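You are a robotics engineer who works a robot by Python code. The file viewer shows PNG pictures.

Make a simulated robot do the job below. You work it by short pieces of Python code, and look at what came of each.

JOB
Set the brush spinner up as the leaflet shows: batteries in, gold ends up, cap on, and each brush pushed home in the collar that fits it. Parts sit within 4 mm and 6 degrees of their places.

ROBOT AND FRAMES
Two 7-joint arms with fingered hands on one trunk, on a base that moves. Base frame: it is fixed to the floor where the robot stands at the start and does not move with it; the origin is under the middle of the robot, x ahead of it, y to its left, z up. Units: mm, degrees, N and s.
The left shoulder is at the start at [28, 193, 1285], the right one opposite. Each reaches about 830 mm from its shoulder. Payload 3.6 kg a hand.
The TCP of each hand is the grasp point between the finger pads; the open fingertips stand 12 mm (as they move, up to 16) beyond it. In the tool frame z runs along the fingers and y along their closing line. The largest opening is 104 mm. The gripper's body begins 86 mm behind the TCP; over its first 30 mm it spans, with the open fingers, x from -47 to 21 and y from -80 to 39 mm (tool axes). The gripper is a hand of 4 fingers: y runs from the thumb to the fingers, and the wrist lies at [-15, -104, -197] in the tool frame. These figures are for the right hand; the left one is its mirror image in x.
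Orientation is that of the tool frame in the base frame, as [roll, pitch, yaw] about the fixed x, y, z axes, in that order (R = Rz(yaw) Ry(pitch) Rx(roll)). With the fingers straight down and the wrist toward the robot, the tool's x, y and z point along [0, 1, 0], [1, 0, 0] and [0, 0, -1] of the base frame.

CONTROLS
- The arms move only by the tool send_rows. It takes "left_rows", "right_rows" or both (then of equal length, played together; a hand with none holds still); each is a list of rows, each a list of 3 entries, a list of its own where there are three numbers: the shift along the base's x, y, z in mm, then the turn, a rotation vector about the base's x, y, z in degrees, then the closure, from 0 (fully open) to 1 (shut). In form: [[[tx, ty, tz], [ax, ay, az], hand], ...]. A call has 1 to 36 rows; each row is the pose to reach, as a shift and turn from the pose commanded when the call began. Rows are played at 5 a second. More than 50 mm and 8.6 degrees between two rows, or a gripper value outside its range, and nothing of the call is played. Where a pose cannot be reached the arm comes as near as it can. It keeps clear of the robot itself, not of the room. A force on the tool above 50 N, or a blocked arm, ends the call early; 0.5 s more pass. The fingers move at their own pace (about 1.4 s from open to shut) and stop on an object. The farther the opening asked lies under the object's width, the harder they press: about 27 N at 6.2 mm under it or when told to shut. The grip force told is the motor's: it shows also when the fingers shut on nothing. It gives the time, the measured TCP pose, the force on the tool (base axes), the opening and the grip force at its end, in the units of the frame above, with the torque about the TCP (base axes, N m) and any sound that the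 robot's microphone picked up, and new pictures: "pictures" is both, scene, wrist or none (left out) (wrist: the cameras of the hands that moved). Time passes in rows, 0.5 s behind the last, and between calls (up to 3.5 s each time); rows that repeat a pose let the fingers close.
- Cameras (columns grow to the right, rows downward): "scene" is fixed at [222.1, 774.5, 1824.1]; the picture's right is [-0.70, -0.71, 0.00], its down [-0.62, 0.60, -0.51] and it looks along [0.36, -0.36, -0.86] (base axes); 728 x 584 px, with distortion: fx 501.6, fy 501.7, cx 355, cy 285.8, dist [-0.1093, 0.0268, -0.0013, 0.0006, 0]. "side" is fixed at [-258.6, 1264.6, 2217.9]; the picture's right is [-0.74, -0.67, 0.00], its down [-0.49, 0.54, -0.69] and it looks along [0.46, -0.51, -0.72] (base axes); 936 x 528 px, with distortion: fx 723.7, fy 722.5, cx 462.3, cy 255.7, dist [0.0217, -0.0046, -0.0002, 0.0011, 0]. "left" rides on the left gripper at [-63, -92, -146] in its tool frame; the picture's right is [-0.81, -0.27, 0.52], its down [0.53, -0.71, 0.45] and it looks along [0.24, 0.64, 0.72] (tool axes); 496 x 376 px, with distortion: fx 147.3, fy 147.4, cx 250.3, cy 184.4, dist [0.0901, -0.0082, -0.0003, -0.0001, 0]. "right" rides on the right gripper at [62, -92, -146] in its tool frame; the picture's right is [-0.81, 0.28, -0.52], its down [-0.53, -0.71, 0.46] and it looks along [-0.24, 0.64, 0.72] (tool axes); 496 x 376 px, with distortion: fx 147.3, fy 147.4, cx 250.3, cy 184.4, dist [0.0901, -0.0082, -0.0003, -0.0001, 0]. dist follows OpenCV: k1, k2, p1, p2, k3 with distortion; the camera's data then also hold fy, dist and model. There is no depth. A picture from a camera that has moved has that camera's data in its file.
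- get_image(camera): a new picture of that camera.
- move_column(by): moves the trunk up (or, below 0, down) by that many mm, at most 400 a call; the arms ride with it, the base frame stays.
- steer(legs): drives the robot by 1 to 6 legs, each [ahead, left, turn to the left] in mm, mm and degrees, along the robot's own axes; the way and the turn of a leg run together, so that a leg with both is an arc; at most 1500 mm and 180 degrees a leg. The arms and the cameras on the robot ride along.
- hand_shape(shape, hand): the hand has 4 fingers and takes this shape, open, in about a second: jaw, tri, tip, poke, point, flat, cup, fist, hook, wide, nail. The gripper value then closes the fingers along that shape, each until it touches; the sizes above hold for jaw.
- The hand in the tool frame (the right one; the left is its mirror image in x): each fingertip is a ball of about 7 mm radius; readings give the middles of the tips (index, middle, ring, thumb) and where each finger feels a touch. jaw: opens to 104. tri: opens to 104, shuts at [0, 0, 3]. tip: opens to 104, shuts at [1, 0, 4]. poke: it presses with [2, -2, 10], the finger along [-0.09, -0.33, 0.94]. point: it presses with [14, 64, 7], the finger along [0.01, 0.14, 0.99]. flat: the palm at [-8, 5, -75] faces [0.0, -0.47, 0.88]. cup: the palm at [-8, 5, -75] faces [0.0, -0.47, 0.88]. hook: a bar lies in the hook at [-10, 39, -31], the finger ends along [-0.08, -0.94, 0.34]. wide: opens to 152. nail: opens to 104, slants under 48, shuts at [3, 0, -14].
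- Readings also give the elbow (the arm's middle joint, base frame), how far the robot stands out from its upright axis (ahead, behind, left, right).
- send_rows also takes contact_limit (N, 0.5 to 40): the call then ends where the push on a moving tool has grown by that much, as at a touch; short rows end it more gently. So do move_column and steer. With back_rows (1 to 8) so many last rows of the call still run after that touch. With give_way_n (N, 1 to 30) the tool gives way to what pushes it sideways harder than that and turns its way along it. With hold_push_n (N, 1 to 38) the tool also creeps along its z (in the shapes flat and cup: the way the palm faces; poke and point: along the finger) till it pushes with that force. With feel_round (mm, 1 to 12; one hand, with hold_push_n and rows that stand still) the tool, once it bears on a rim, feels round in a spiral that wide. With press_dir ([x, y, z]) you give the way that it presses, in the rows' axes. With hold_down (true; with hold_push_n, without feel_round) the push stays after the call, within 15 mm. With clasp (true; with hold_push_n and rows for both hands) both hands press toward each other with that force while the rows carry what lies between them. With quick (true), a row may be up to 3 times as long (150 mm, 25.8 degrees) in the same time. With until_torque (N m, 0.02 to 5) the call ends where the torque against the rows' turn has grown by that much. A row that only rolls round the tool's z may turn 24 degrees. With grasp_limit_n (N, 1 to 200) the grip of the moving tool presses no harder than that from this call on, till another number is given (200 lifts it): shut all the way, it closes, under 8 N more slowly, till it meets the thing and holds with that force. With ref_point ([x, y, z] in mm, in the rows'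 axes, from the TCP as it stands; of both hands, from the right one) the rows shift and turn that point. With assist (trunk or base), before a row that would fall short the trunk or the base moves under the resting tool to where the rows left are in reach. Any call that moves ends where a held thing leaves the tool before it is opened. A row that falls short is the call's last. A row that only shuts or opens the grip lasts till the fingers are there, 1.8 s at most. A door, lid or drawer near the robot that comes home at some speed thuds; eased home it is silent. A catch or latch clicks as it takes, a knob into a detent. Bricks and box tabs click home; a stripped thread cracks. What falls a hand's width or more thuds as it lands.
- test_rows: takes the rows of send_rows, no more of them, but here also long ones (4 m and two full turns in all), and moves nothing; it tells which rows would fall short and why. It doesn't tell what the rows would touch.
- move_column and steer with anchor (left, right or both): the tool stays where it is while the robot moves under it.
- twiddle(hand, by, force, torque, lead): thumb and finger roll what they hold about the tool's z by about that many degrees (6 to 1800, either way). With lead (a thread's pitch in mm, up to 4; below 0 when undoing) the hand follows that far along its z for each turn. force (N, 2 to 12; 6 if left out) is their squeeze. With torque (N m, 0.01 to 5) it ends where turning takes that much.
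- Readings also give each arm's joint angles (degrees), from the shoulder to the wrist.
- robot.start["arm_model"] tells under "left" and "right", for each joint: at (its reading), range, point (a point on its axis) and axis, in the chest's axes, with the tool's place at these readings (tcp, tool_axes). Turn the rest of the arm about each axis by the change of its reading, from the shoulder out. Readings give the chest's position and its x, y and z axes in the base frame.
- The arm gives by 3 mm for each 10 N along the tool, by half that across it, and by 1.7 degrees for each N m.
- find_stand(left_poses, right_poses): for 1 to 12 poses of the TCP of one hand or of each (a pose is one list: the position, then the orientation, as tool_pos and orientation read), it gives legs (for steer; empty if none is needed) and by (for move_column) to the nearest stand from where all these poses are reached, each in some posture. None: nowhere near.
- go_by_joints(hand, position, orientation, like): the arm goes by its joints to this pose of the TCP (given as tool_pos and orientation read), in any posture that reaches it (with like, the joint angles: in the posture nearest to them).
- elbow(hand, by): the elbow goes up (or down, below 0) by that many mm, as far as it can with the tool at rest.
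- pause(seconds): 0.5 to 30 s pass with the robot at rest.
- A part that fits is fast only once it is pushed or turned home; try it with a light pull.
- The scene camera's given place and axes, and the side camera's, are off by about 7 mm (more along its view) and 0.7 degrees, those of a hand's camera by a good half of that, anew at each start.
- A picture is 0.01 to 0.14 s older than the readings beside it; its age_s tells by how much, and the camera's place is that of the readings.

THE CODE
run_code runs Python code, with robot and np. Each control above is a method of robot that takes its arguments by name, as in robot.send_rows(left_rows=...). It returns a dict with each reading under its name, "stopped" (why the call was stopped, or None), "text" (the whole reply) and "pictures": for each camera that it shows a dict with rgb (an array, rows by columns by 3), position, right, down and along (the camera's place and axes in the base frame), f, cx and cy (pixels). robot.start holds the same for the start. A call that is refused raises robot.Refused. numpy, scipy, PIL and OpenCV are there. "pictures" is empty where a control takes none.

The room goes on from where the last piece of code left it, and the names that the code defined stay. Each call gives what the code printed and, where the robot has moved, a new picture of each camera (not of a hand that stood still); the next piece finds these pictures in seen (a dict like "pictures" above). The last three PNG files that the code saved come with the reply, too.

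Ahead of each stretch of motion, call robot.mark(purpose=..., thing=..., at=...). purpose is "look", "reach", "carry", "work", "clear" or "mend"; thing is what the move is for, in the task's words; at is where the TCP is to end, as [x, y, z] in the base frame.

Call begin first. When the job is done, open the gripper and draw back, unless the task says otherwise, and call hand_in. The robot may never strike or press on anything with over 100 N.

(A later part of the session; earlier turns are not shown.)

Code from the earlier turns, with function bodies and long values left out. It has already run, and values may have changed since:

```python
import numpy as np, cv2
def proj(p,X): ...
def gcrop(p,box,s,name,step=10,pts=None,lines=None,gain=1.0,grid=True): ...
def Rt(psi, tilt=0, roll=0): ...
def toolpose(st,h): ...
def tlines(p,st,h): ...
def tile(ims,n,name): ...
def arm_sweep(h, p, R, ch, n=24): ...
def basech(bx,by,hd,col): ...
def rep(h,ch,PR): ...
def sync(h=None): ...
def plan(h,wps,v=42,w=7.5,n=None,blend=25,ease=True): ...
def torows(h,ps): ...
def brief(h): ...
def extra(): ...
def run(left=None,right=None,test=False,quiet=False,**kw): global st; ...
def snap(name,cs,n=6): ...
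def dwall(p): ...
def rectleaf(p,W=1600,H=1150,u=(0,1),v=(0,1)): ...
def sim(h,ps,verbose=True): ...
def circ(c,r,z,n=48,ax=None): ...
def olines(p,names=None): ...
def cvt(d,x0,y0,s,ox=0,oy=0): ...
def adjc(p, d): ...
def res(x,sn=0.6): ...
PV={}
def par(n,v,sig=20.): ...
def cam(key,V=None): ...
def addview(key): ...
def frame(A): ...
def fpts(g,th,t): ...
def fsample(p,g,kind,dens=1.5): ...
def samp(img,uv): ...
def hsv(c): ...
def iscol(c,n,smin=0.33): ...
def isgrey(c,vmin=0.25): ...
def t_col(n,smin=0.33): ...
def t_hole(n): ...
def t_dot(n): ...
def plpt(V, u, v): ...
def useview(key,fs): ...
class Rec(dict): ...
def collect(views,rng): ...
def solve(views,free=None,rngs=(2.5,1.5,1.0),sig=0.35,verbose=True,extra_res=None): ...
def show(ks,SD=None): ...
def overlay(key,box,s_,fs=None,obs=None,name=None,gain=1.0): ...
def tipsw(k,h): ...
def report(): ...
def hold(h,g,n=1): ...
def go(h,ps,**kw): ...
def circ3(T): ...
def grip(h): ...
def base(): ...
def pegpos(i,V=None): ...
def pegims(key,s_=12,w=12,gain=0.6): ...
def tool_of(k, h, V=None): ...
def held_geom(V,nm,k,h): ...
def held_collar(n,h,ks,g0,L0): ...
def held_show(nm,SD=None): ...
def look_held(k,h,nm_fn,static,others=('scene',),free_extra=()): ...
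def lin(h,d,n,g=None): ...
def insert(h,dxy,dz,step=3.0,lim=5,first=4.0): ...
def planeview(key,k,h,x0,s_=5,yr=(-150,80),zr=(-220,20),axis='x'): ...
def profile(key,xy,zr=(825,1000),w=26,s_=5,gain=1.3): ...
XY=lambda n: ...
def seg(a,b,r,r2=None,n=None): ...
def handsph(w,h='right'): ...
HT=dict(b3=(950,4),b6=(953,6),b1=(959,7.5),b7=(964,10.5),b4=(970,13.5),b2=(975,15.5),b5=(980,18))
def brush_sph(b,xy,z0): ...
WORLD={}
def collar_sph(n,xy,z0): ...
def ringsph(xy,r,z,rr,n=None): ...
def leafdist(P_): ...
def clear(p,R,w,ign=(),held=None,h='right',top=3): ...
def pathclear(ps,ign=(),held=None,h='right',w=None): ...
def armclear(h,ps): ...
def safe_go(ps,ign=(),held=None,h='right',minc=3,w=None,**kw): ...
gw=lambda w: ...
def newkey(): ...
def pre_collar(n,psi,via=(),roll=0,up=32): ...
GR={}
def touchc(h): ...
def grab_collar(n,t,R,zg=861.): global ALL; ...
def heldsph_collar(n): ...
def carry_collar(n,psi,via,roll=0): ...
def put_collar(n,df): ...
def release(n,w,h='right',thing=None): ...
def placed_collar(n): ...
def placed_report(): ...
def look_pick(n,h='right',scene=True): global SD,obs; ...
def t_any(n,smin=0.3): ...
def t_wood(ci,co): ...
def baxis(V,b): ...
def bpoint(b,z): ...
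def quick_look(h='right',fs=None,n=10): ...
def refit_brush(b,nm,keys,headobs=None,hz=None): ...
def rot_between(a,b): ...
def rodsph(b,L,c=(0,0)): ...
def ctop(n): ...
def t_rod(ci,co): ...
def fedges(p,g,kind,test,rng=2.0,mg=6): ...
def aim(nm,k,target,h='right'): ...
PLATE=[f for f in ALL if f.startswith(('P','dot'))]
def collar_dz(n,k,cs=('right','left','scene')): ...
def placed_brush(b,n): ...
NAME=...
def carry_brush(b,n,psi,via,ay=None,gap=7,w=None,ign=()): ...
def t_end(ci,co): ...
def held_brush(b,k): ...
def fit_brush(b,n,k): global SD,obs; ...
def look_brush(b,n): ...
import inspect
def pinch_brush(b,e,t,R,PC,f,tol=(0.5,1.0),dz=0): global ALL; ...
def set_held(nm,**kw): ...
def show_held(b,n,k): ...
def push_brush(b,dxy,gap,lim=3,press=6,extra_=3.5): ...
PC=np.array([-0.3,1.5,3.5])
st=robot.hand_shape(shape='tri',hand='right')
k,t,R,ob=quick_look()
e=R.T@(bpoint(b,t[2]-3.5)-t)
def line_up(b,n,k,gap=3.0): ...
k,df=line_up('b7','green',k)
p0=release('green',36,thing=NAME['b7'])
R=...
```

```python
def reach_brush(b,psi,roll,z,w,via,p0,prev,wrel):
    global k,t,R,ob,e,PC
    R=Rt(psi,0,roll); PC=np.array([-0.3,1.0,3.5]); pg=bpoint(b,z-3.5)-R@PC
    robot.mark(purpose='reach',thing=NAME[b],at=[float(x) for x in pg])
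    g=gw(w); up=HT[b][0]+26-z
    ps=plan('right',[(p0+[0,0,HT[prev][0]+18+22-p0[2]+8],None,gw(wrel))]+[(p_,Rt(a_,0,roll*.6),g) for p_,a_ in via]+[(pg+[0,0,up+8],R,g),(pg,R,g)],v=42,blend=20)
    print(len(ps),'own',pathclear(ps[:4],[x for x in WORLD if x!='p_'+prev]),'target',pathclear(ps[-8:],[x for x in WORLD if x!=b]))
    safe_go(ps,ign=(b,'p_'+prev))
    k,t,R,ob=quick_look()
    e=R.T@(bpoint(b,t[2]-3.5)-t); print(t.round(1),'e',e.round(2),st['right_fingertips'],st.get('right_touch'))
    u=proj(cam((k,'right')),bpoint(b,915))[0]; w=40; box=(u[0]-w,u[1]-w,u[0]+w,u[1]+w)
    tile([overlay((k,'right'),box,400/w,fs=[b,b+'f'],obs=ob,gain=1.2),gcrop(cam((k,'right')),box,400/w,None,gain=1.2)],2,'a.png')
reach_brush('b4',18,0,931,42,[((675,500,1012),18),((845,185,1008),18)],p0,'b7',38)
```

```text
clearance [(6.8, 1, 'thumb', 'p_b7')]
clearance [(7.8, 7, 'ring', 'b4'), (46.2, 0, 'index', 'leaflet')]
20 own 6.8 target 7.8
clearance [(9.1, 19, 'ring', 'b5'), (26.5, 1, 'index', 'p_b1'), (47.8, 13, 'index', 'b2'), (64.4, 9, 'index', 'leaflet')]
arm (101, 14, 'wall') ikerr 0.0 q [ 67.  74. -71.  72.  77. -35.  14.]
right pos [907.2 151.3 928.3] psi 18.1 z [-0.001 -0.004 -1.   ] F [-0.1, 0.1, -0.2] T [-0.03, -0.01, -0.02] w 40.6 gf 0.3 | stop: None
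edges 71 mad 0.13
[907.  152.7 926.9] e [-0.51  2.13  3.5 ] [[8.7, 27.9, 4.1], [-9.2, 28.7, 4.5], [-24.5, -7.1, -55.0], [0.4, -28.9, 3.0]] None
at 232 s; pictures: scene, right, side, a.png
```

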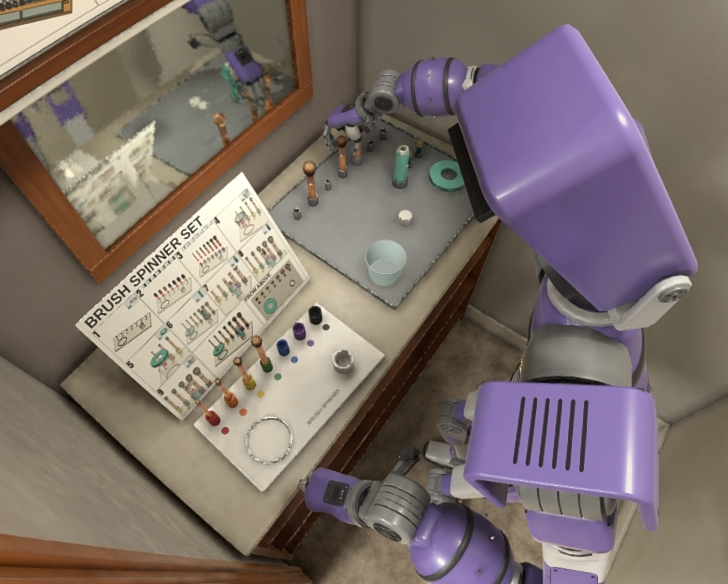

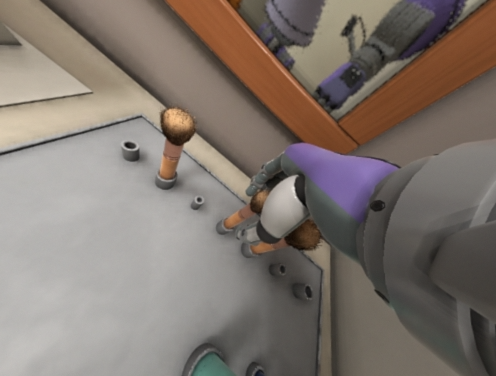

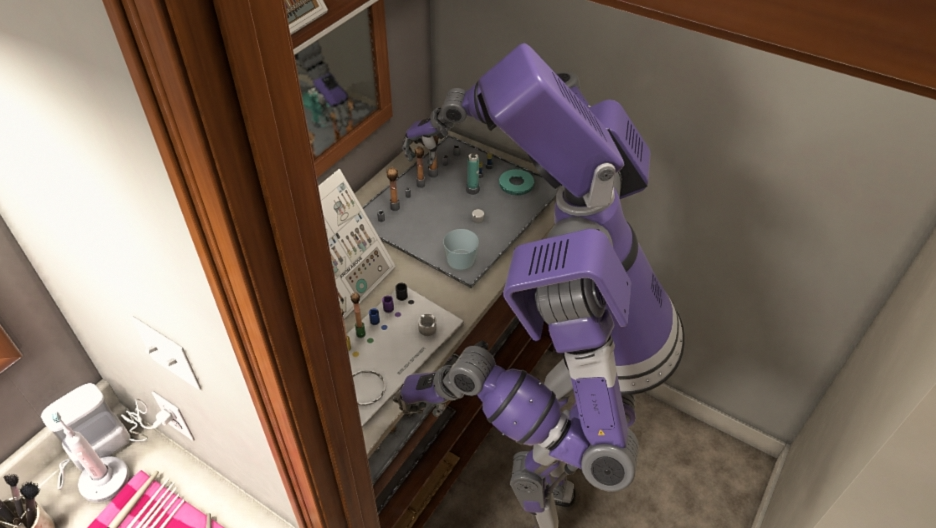

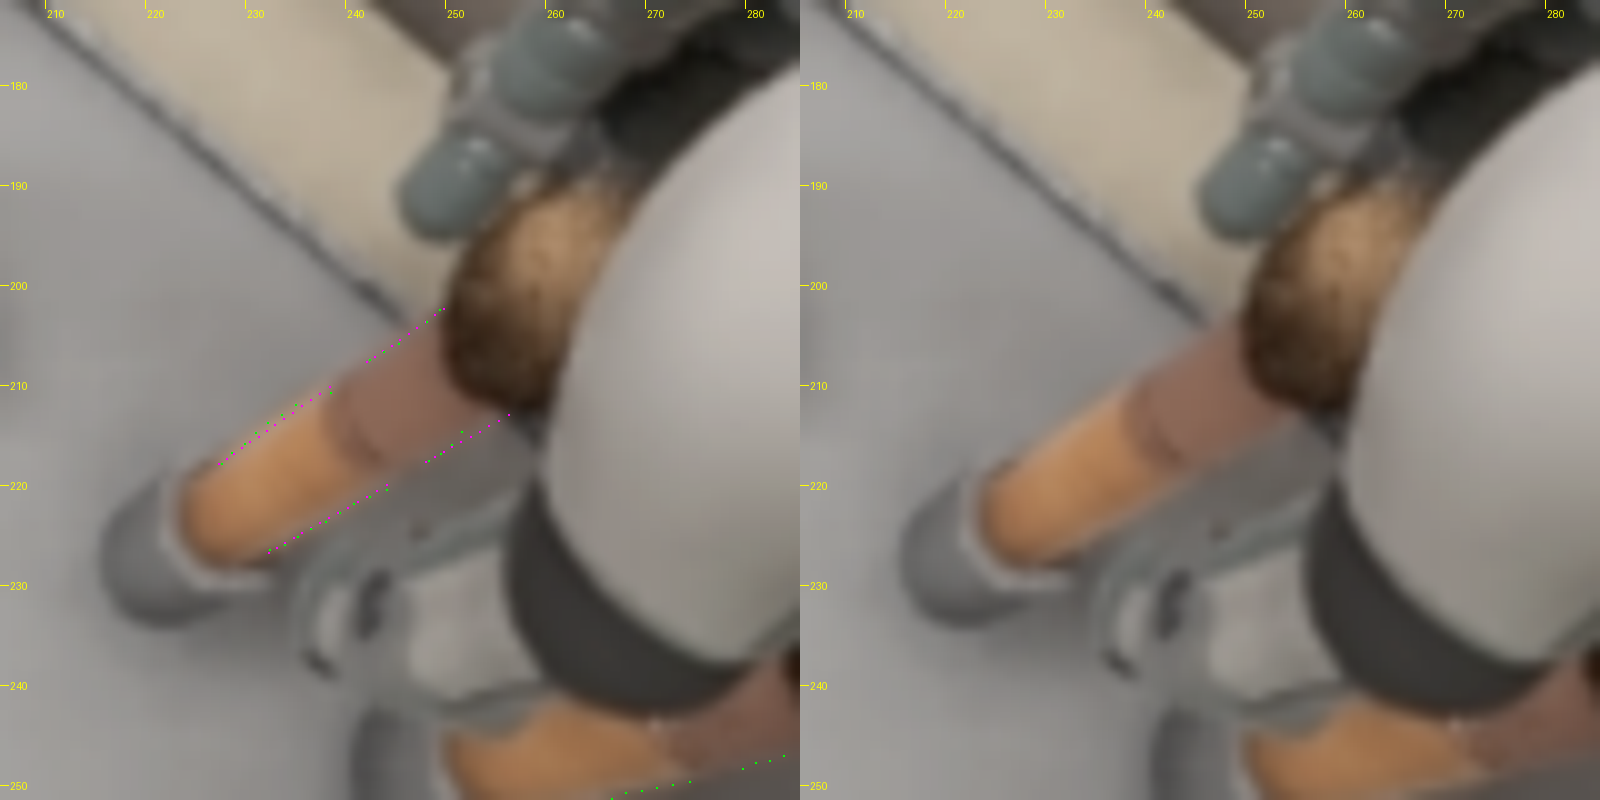

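```python
b='b4'
pinch_brush(b,e,t,R,PC,10,tol=(0.8,1.5))
print(GR[b])
T=st['right_touch']
if T[1] is not None and abs(GR[b]['c'][0])<1.5:
    k,df,Aw=carry_brush('b4','blue',20,via=[((850,185,1010),18),((675,450,1008),18)],ay=1.0,gap=9)
```

```text
right pos [907.1 151.2 928.5] psi 18.1 z [ 0.002 -0.005 -1.   ] F [0.3, 0.3, -1.2] T [0.01, -0.02, 0.03] w 6.5 gf 6.8 | stop: None
   {'left_mean force': [-0.04, 0.06, 0.07]}
[[9.3, 7.8, 3.5], [-9.0, 11.6, 3.6], [-25.8, -7.9, -60.3], [1.1, -11.6, 3.2]] [[5.4, 4.3, 3.7], [-7.0, 8.2, 4.9], None, [0.7, -6.2, 2.4]]
tips [[9.3, 7.8, 3.5], [-9.0, 11.6, 3.6], [-25.8, -7.9, -60.3], [1.1, -11.6, 3.2]] -> (array([-1.7,  1. ]), np.float64(12.9)) touch [[5.4, 4.3, 3.7], [-7.0, 8.2, 4.9], None, [0.7, -6.2, 2.4]] -> (array([-2.3,  1.4]), np.float64(8.2))
{'c': array([-2. ,  1.2]), 'L': np.float64(90.23846393533674), 'A': array([-0.00388186, -0.0006791 , -0.99999223])}
at 234 s; pictures: scene, right, side
```

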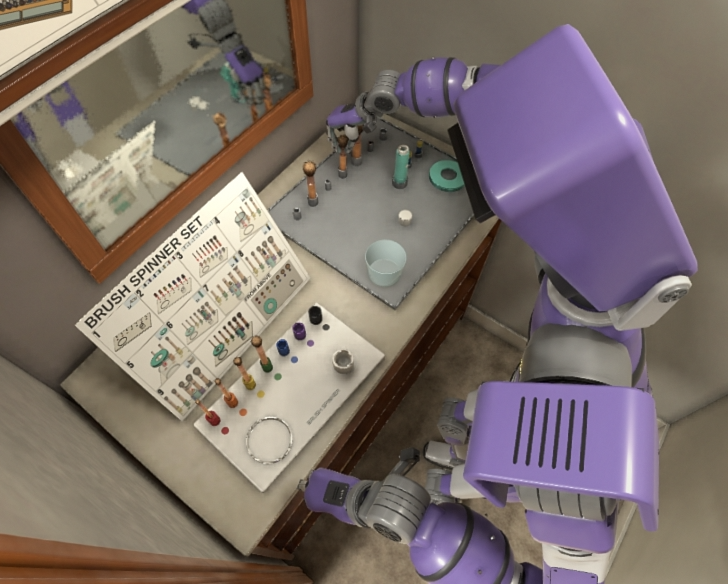

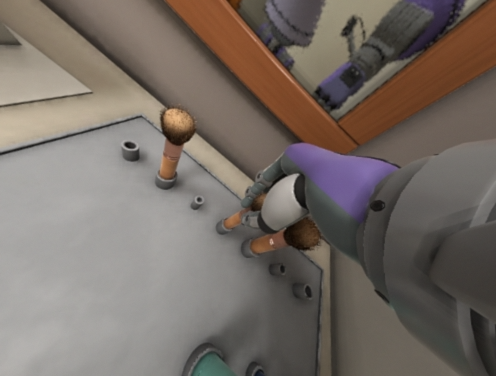

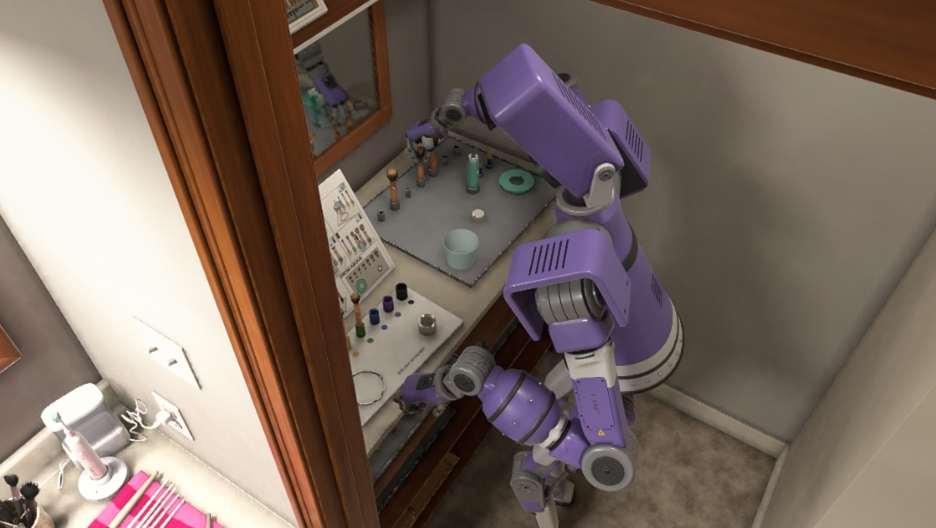

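```python
GR[b]['c']=np.array([-1.0,1.0])
k,df,Aw=carry_brush('b4','blue',20,via=[((850,185,1010),18),((675,450,1008),18)],ay=1.0,gap=9)
```

```text
clearance [(10.5, 0, 'ring', 'b5'), (10.6, 18, 'held', 'blue'), (36.2, 16, 'held', 'purple'), (41.4, 14, 'held', 'black')]
arm (101, 4, 'wall') ikerr 0.0 q [ 75.  24. -79. 108.  27. -96.  85.]
right pos [630.  589.9 971.7] psi 19.7 z [ 0.02 -0.   -1.  ] F [0.4, -0.1, -0.9] T [0.0, 0.0, 0.0] w 6.6 gf 10.0 | stop: None
[[9.3, 6.9, 3.6], [-8.1, 12.1, 3.9], [-25.1, -3.7, -65.4], [0.4, -10.8, 2.9]] [[4.6, 5.6, 4.2], [-6.5, 7.3, 4.2], None, [-0.4, -5.8, 3.0]]
edges 142 mad 0.13
{('right', ''): 27, ('right', 'e'): 22, ('left', ''): 58, ('scene', ''): 17, ('scene', 'e'): 18} dr 0.52
Hb4.gx=-2.24(0.45)  Hb4.gy=0.78(0.61)  Hb4.L=90.47(0.94)  Hb4.ax=-1.29(0.41)  Hb4.ay=1.43(0.52)
bottom in tool [-0.2  -1.48 93.72]
end [630.59 588.61 877.7 ] axis [ 0.012 -0.009  1.   ] diff [ 2.35  1.03 -6.46]
at 238 s; pictures: scene, right, side, a.png
```

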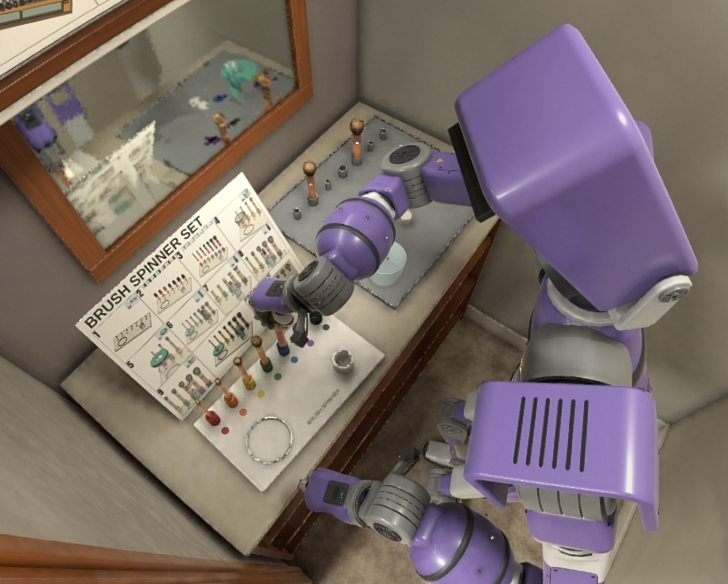

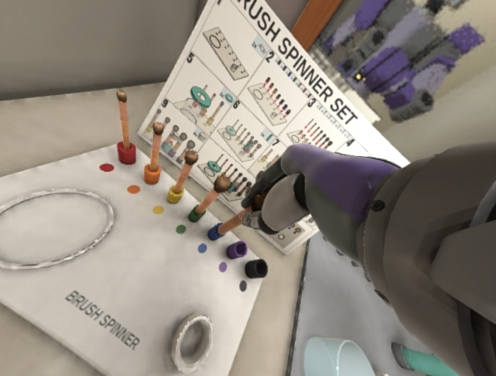

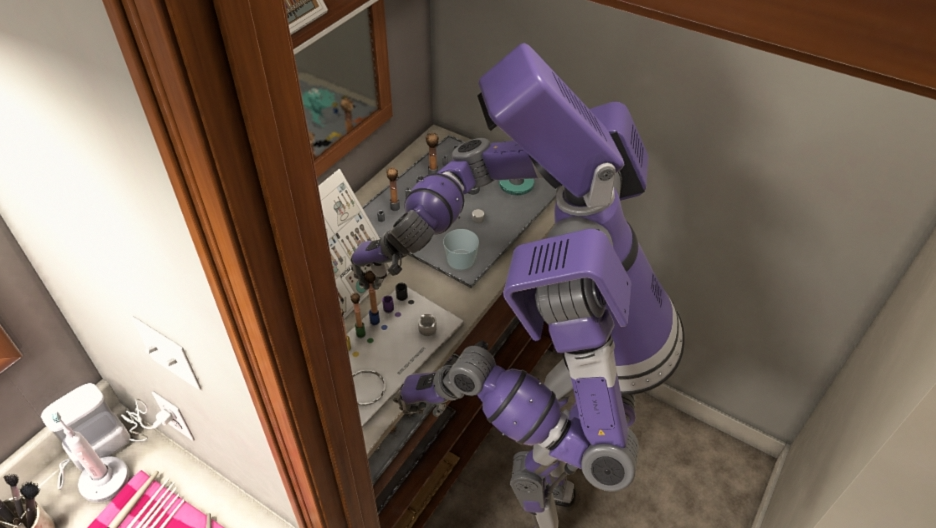

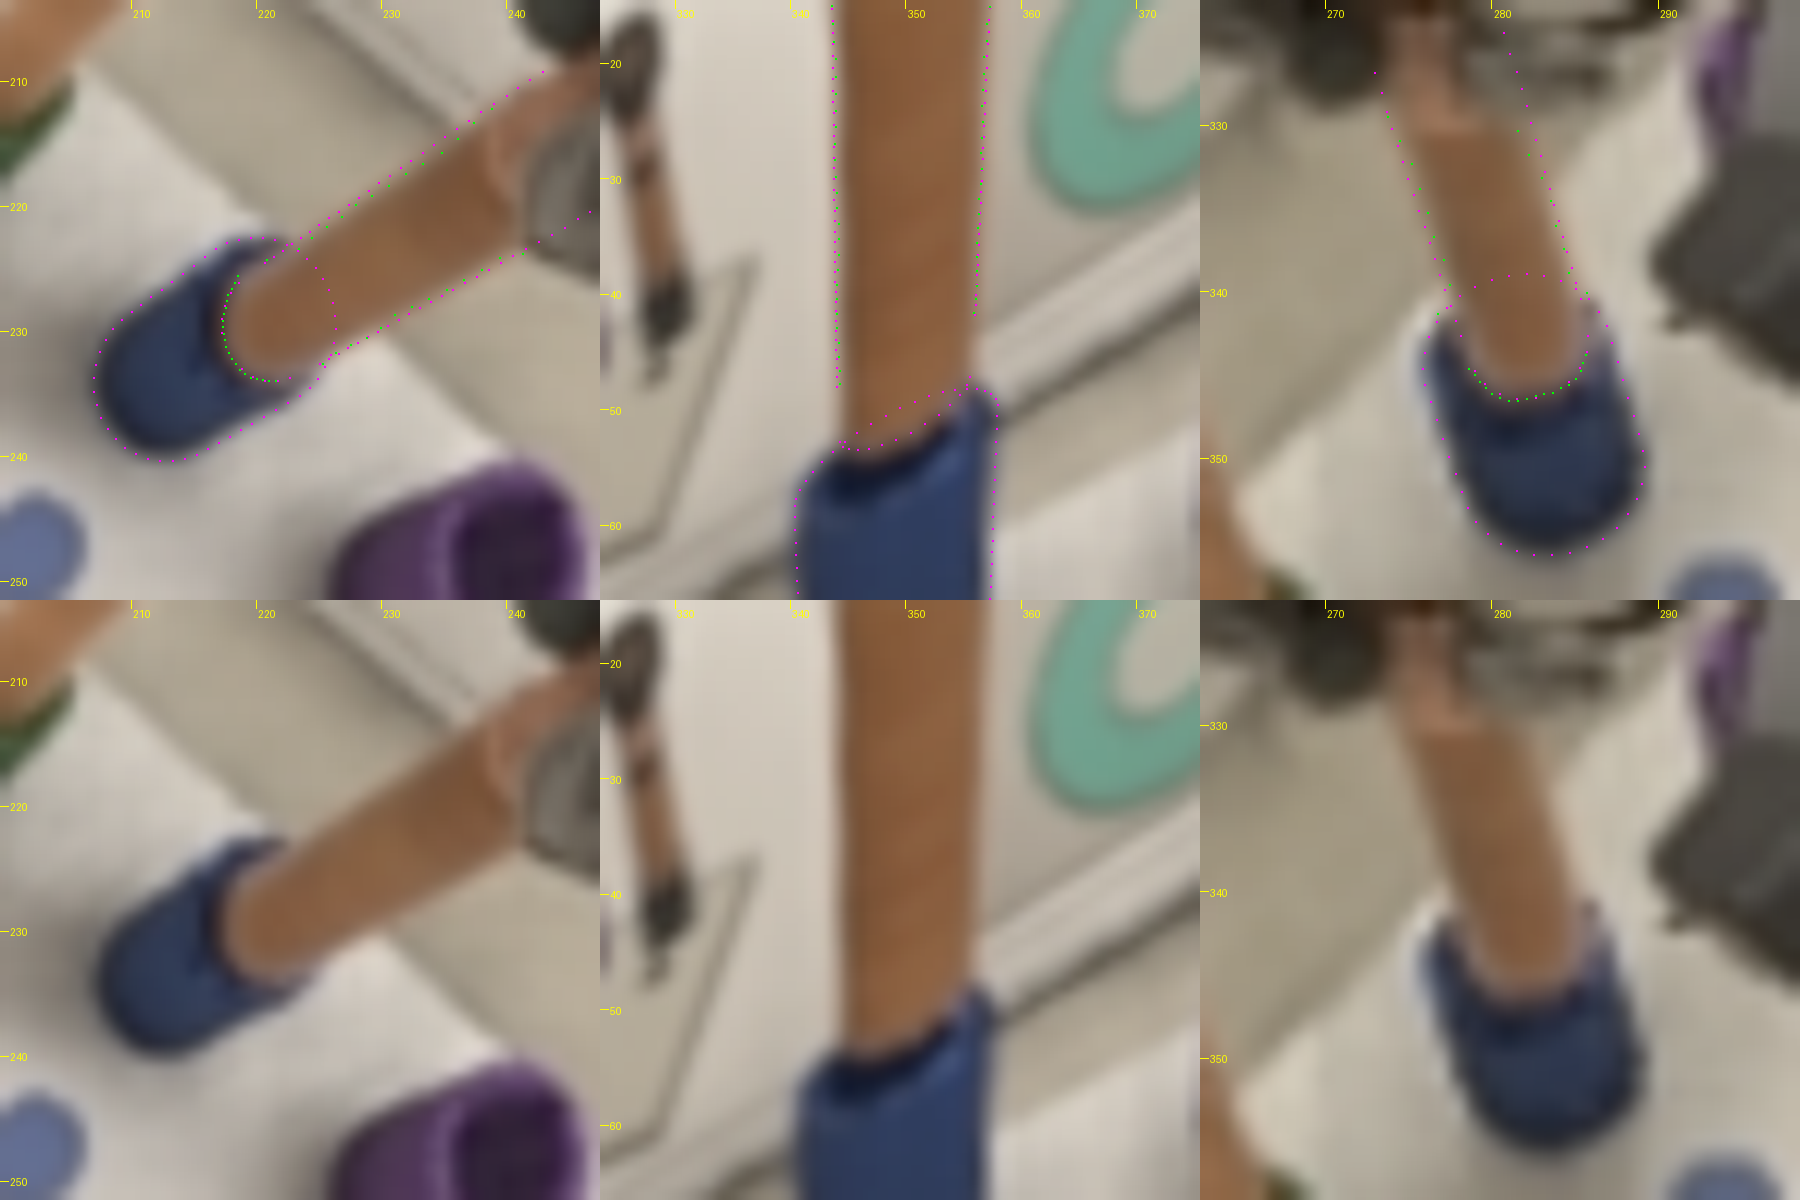

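```python
k,df=line_up('b4','blue',k,gap=3.3)
hd=None
if np.hypot(*df[:2])<1.6 and df[2]<-1.5:
    hd=push_brush('b4',df[:2]*0.7,-df[2],lim=4)
```

```text
right pos [632.6 592.5 968. ] psi 20.0 z [ 0.035 -0.006 -0.999] F [-0.7, -0.1, 0.3] T [-0.02, -0.02, -0.01] w 6.6 gf 10.0 | stop: None
end [633.72 590.7  874.12] axis [-0.004 -0.006  1.   ] diff [-0.79 -1.05 -2.88]
right pos [630.7 591.1 946.7] psi 19.9 z [ 0.036 -0.007 -0.999] F [0.0, 0.6, 0.6] T [-0.02, 0.02, -0.01] w 6.7 gf 9.4 | stop: stopped in row 11 (right hand): the force on the tool changed by as much as was asked; the commanded pose now lies on the row's line, as far along as the tool got
   {'heard': 'snap', 'stopped in row 11 (right hand)': "the force on the tool changed by as much as was asked; the commanded pose now lies on the row's line, as far along as the tool got"}
went down 21.3
heard snap depth 18.4
right pos [631.5 593.3 945.4] psi 20.1 z [ 0.033 -0.008 -0.999] F [-0.3, 0.5, 6.8] T [0.01, 0.0, -0.03] w 7.4 gf 10.2 | stop: None
   {'left_mean force': [0.06, 0.17, -0.08]}
heard None depth 19.7 [[9.3, 6.9, 3.6], [-9.2, 12.3, 2.0], [-25.1, -3.7, -65.4], [-0.8, -11.6, 3.9]] [[5.0, 3.8, 3.7], [-7.3, 8.6, 3.4], None, [-1.0, -6.5, 3.7]]
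at 243 s; pictures: scene, right, side, a.png
```

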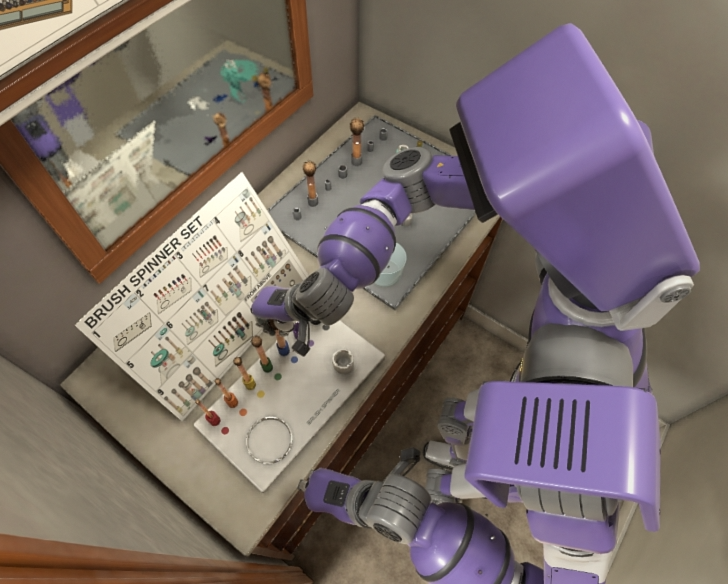

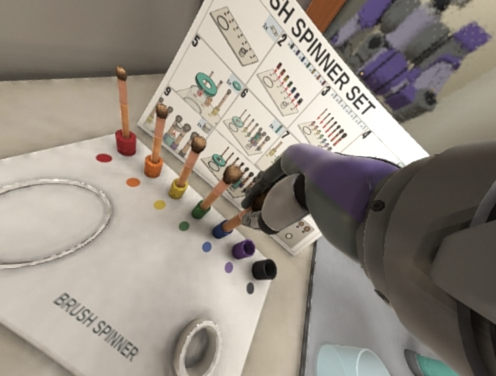

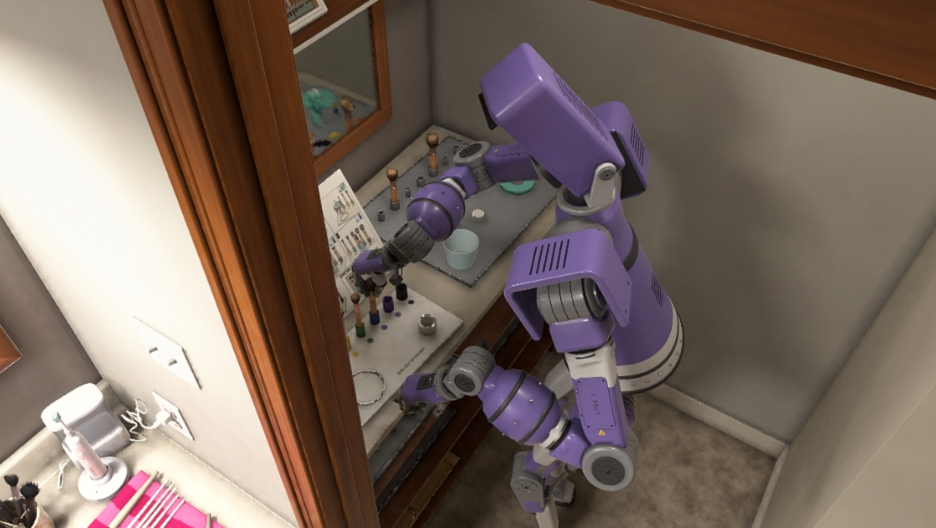

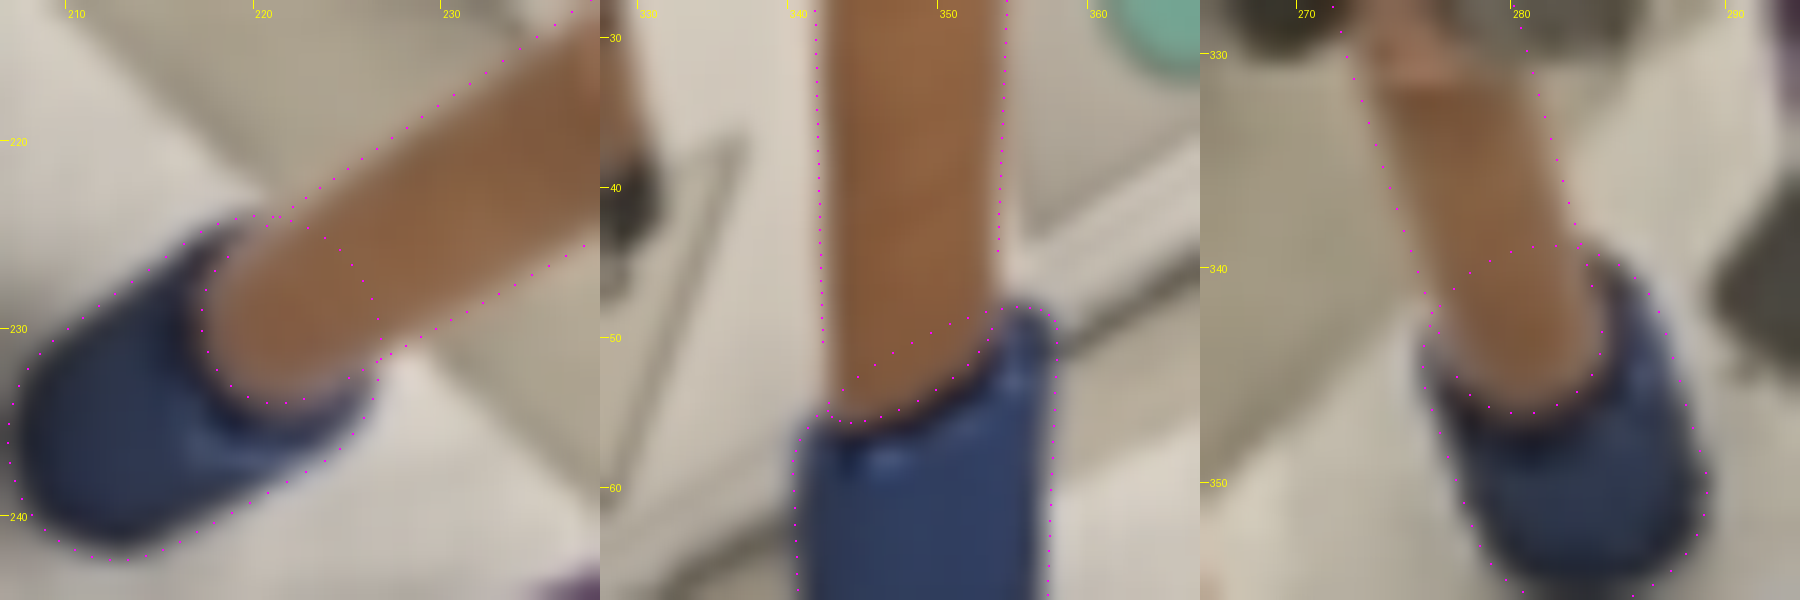

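```python
p0=release('blue',44,thing=NAME['b4']); print(st.get('right_touch'),st['right_width'])
placed_brush('b4','blue')
src=inspect.getsource(reach_brush).replace('PC=np.array([-0.3,1.0,3.5])','PC=np.array([0.4,1.0,3.5])').replace('R@PC\n','R@PC+[0,0,1.5]\n'); exec(src)
assert st.get('right_touch') is None
reach_brush('b2',15,5,932,48,[((690,460,1022),18),((820,305,1016),15)],p0,'b4',46)
```

```text
None 44.5
clearance [(5.1, 0, 'ring', 'p_b4')]
clearance [(7.8, 7, 'ring', 'b2'), (52.0, 0, 'middle', 'leaflet')]
16 own 5.1 target 7.8
clearance [(21.2, 1, 'index', 'p_b7'), (56.4, 8, 'index', 'leaflet'), (57.0, 15, 'middle', 'hold_b2')]
arm (139, 10, 'wall') ikerr 0.0 q [ 66.  65. -66.  80.  59. -43.  39.]
right pos [892.3 269.4 930.8] psi 14.8 z [-0.023  0.086 -0.996] F [-0.7, 0.4, 0.8] T [-0.01, -0.02, -0.04] w 48.1 gf 0.0 | stop: None
edges 69 mad 0.24
[892.4 270.5 929.8] e [0.48 1.94 3.56] [[9.4, 31.4, 4.0], [-9.1, 32.9, 4.1], [-24.8, -6.7, -54.9], [-0.3, -32.3, 2.3]] None
at 248 s; pictures: scene, right, side, a.png
```

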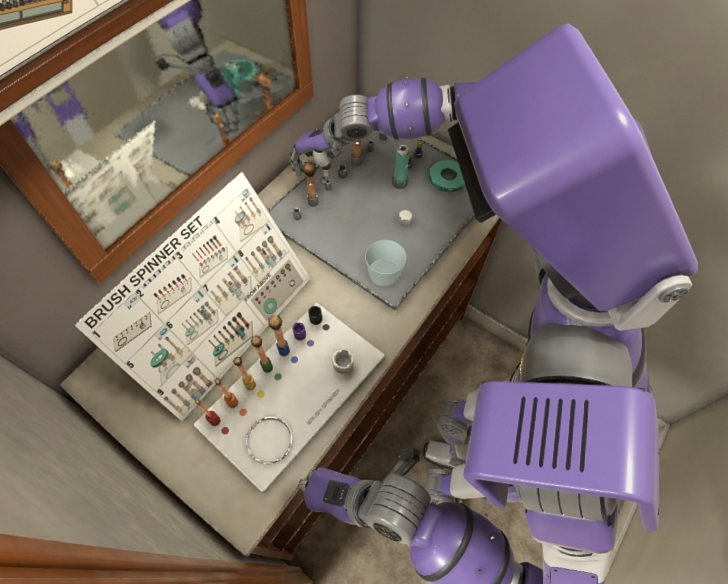

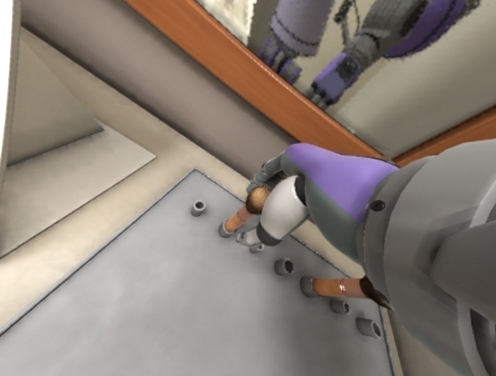

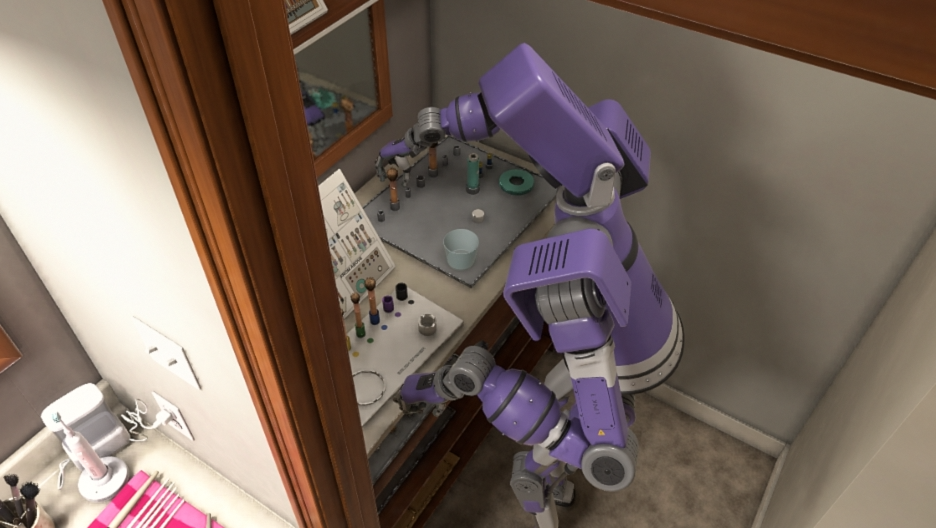

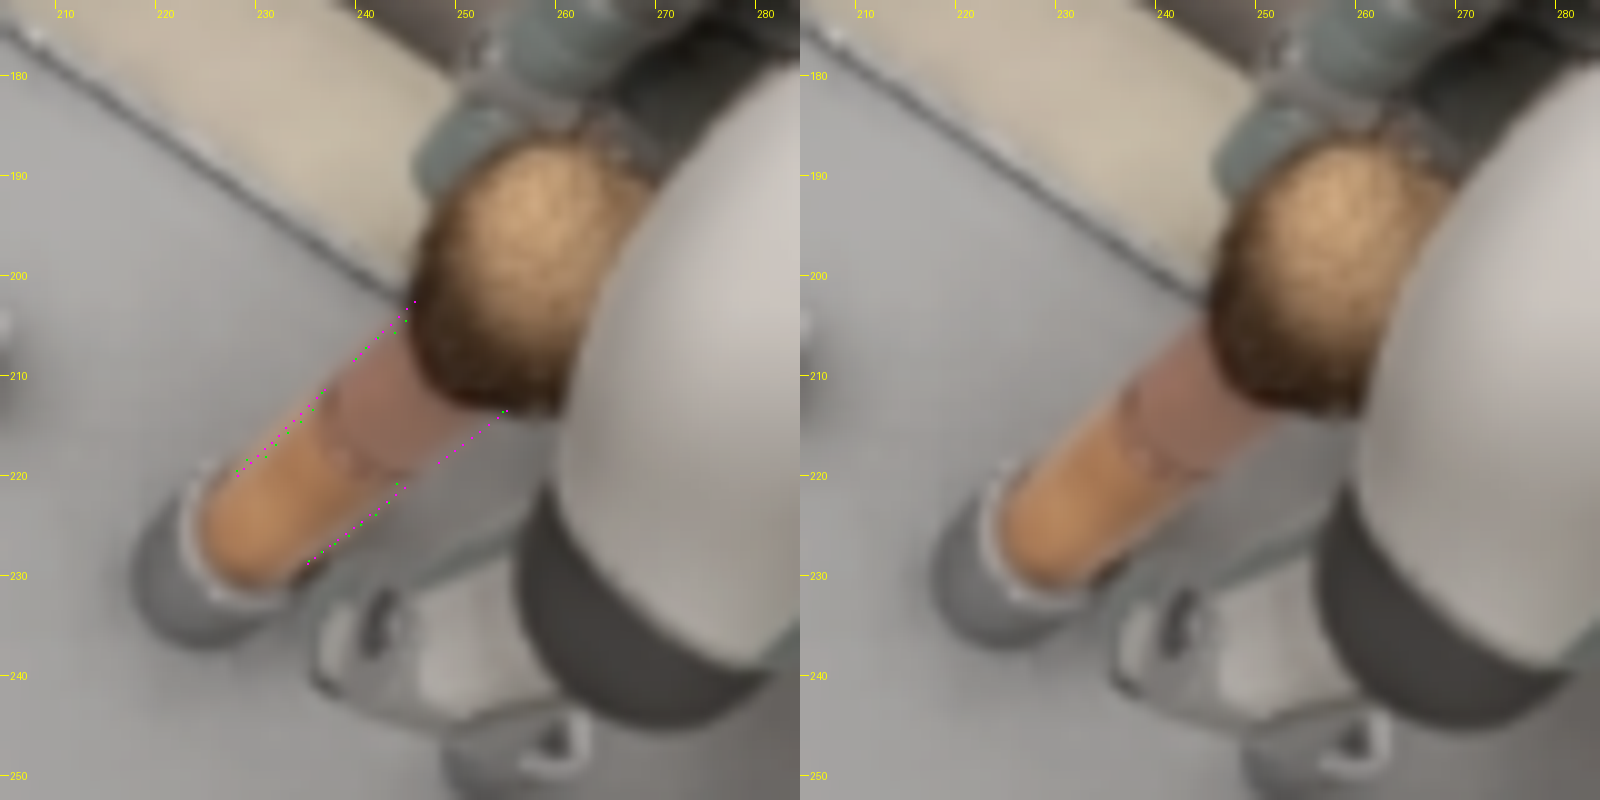

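```python
b='b2'
pinch_brush(b,e,t,R,PC,10,tol=(0.8,1.5))
print(GR[b])
T=st['right_touch']
if T[1] is not None and abs(GR[b]['c'][0])<2.3 and T[2] is None:
    k,df,Aw=carry_brush('b2','purple',18,via=[((820,300,1008),15),((690,430,1006),16)],ay=1.2,gap=9)
```

```text
right pos [892.2 269.3 930.8] psi 14.7 z [-0.022  0.084 -0.996] F [0.5, 0.3, 0.3] T [-0.02, -0.03, 0.0] w 11.2 gf 7.6 | stop: None
   {'left_mean force': [-0.11, -0.08, 0.02]}
[[7.9, 11.8, 3.2], [-9.2, 11.5, 3.9], [-24.7, -6.9, -57.6], [0.2, -15.1, 2.7]] [[7.4, 7.2, 4.1], [-6.5, 7.3, 3.9], None, [0.8, -8.8, 2.7]]
tips [[7.9, 11.8, 3.2], [-9.2, 11.5, 3.9], [-24.7, -6.9, -57.6], [0.2, -15.1, 2.7]] -> (array([-0.4, -0.4]), np.float64(14.7)) touch [[7.4, 7.2, 4.1], [-6.5, 7.3, 3.9], None, [0.8, -8.8, 2.7]] -> (array([0.4, 0.7]), np.float64(9.5))
{'c': array([0.  , 0.15]), 'L': np.float64(92.92427510033983), 'A': array([ 0.09004335,  0.00013944, -0.99593784])}
clearance [(10.8, 14, 'held', 'purple'), (19.7, 13, 'index', 'p_b4'), (36.0, 12, 'held', 'black'), (41.9, 0, 'held', 'hold_b1')]
arm (132, 4, 'wall') ikerr 0.0 q [ 69.  35. -73. 119.  25. -93.  87.]
right pos [636.2 539.3 974.4] psi 17.9 z [-0.006  0.092 -0.996] F [-0.2, 0.3, -0.3] T [-0.01, -0.01, -0.01] w 11.1 gf 10.1 | stop: None
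[[7.9, 11.8, 3.2], [-9.3, 10.6, 3.2], [-25.5, -3.7, -65.9], [1.0, -14.6, 3.4]] [[6.8, 8.0, 3.9], [-5.3, 6.8, 4.3], None, [1.0, -8.6, 3.3]]
edges 118 mad 0.24
{('right', ''): 22, ('right', 'e'): 28, ('left', ''): 28, ('scene', ''): 16, ('scene', 'e'): 24} dr 0.36
Hb2.gx=0.53(0.51)  Hb2.gy=-0.23(0.59)  Hb2.L=93.18(0.92)  Hb2.ax=3.64(0.41)  Hb2.ay=1.40(0.50)
bottom in tool [-5.38 -2.5  96.26]
end [634.32 541.23 877.04] axis [ 0.009 -0.023  1.   ] diff [ 2.46 -1.   -5.8 ]
at 254 s; pictures: scene, right, side, a.png
```

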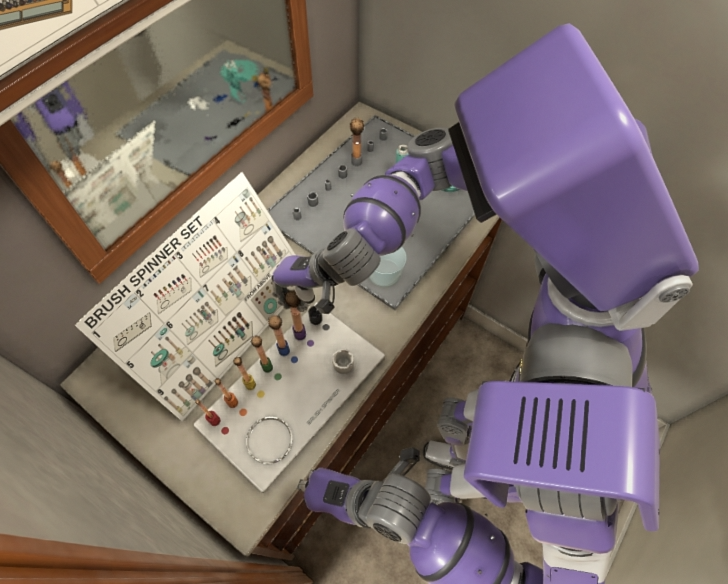

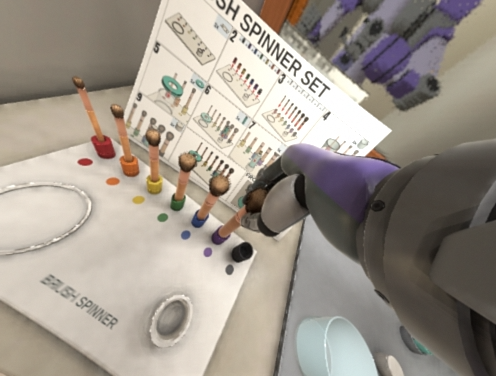

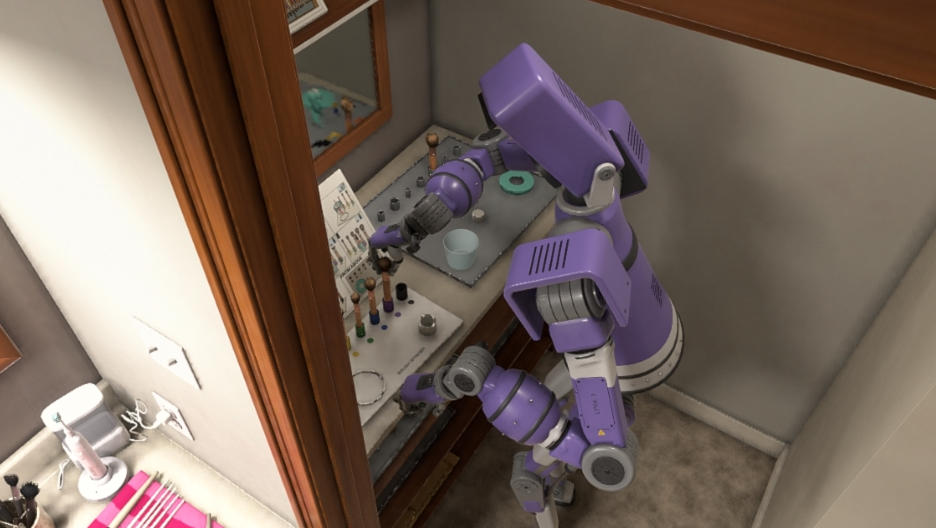

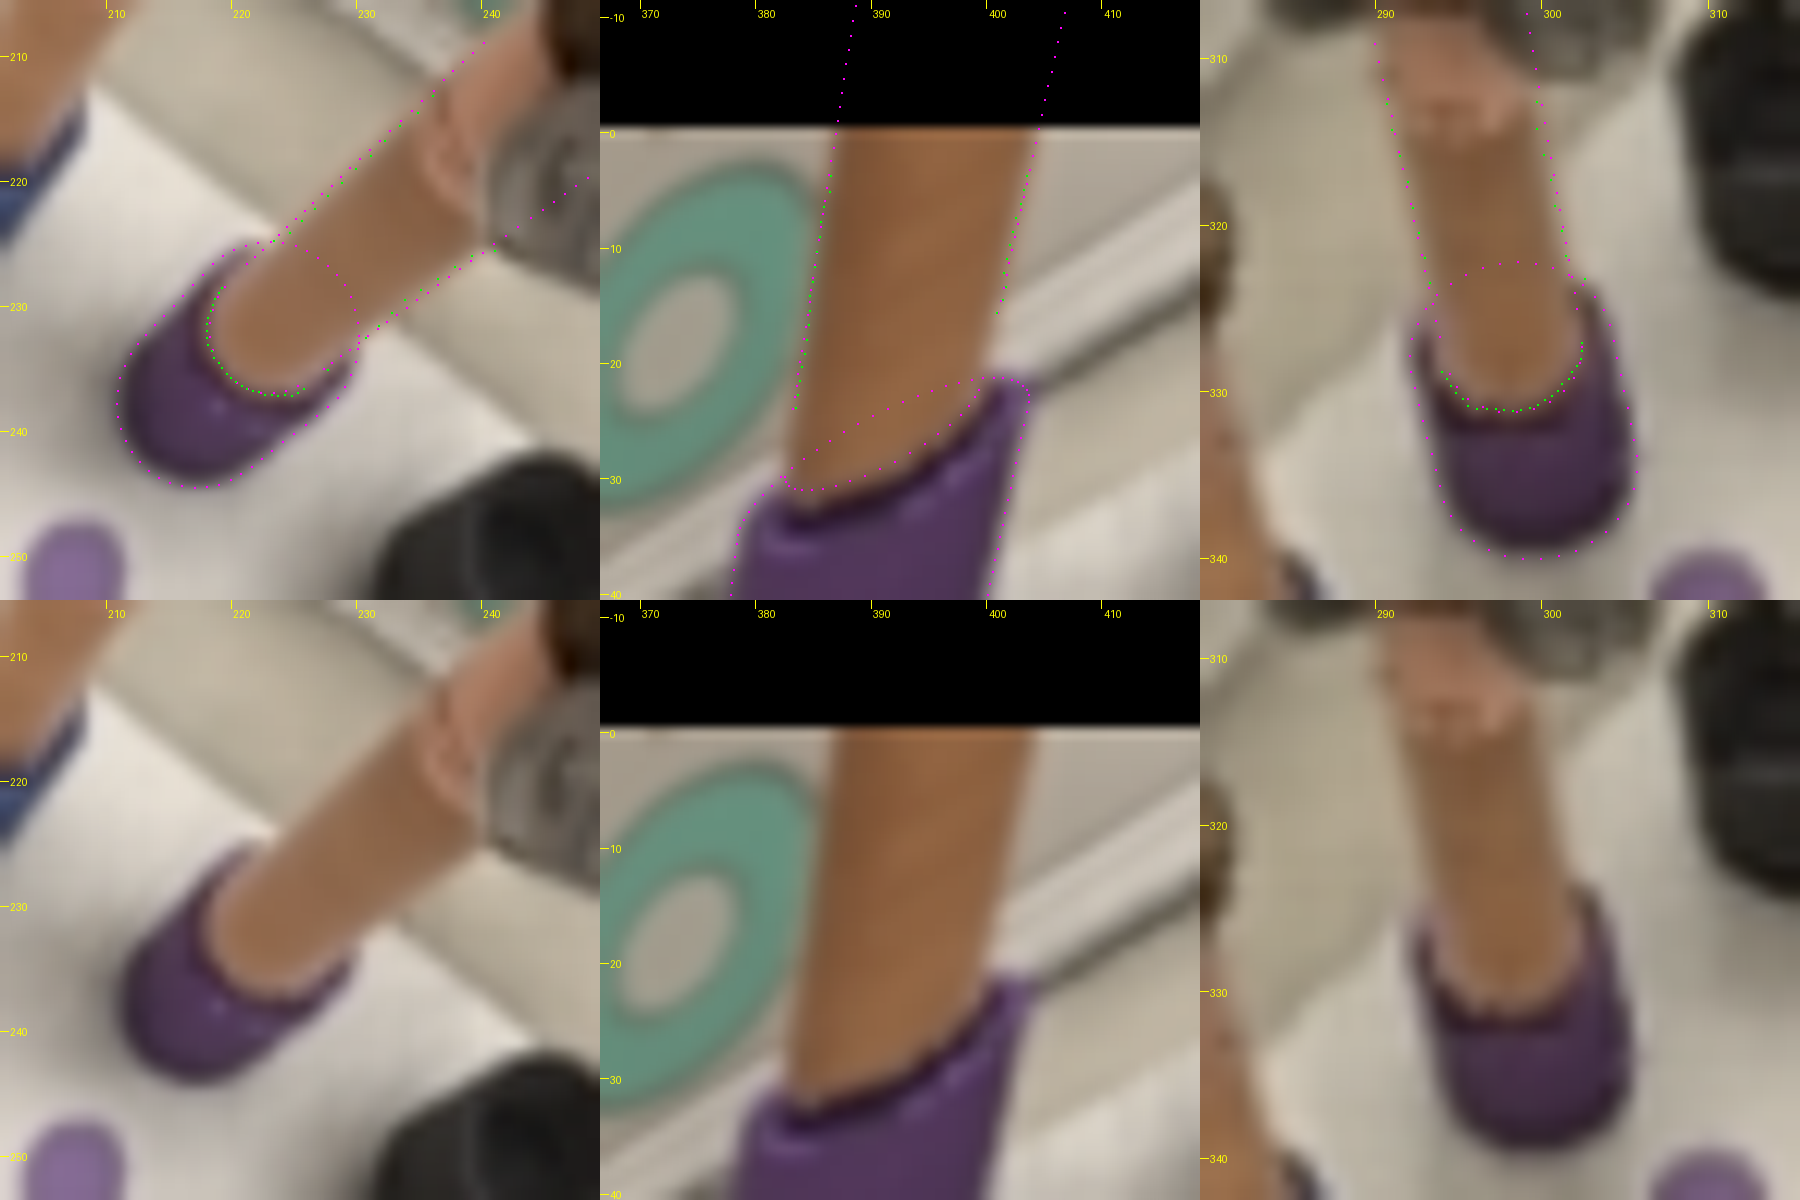

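```python
k,df=line_up('b2','purple',k,gap=3.3)
hd=None
if np.hypot(*df[:2])<1.6 and df[2]<-1.5:
    hd=push_brush('b2',df[:2]*0.7,-df[2],lim=4)
```

```text
right pos [637.2 539.4 971.8] psi 17.9 z [ 0.001  0.072 -0.997] F [-0.8, 0.0, 0.3] T [0.0, 0.04, 0.01] w 11.0 gf 9.5 | stop: None
end [636.19 540.47 875.31] axis [ 0.003 -0.005  1.   ] diff [ 0.59 -0.24 -4.08]
right pos [638.5 539.  951.3] psi 17.9 z [ 0.001  0.072 -0.997] F [0.4, 1.2, 0.7] T [-0.01, 0.03, 0.0] w 11.1 gf 10.3 | stop: stopped in row 12 (right hand): the force on the tool changed by as much as was asked; the commanded pose now lies on the row's line, as far along as the tool got
   {'heard': 'snap', 'stopped in row 12 (right hand)': "the force on the tool changed by as much as was asked; the commanded pose now lies on the row's line, as far along as the tool got"}
went down 20.5
heard snap depth 16.4
right pos [638.8 539.4 950.8] psi 18.0 z [ 0.003  0.076 -0.997] F [0.1, 1.2, 5.6] T [0.0, 0.02, -0.01] w 11.1 gf 10.8 | stop: None
   {'left_mean force': [0.29, 0.0, -0.02]}
heard None depth 16.9 [[7.9, 11.8, 3.2], [-9.2, 10.3, 3.4], [-25.5, -3.7, -65.9], [0.0, -14.5, 2.9]] [[7.6, 8.0, 3.7], [-4.8, 6.9, 4.5], None, [0.2, -9.6, 3.3]]
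at 258 s; pictures: scene, right, side, a.png
```

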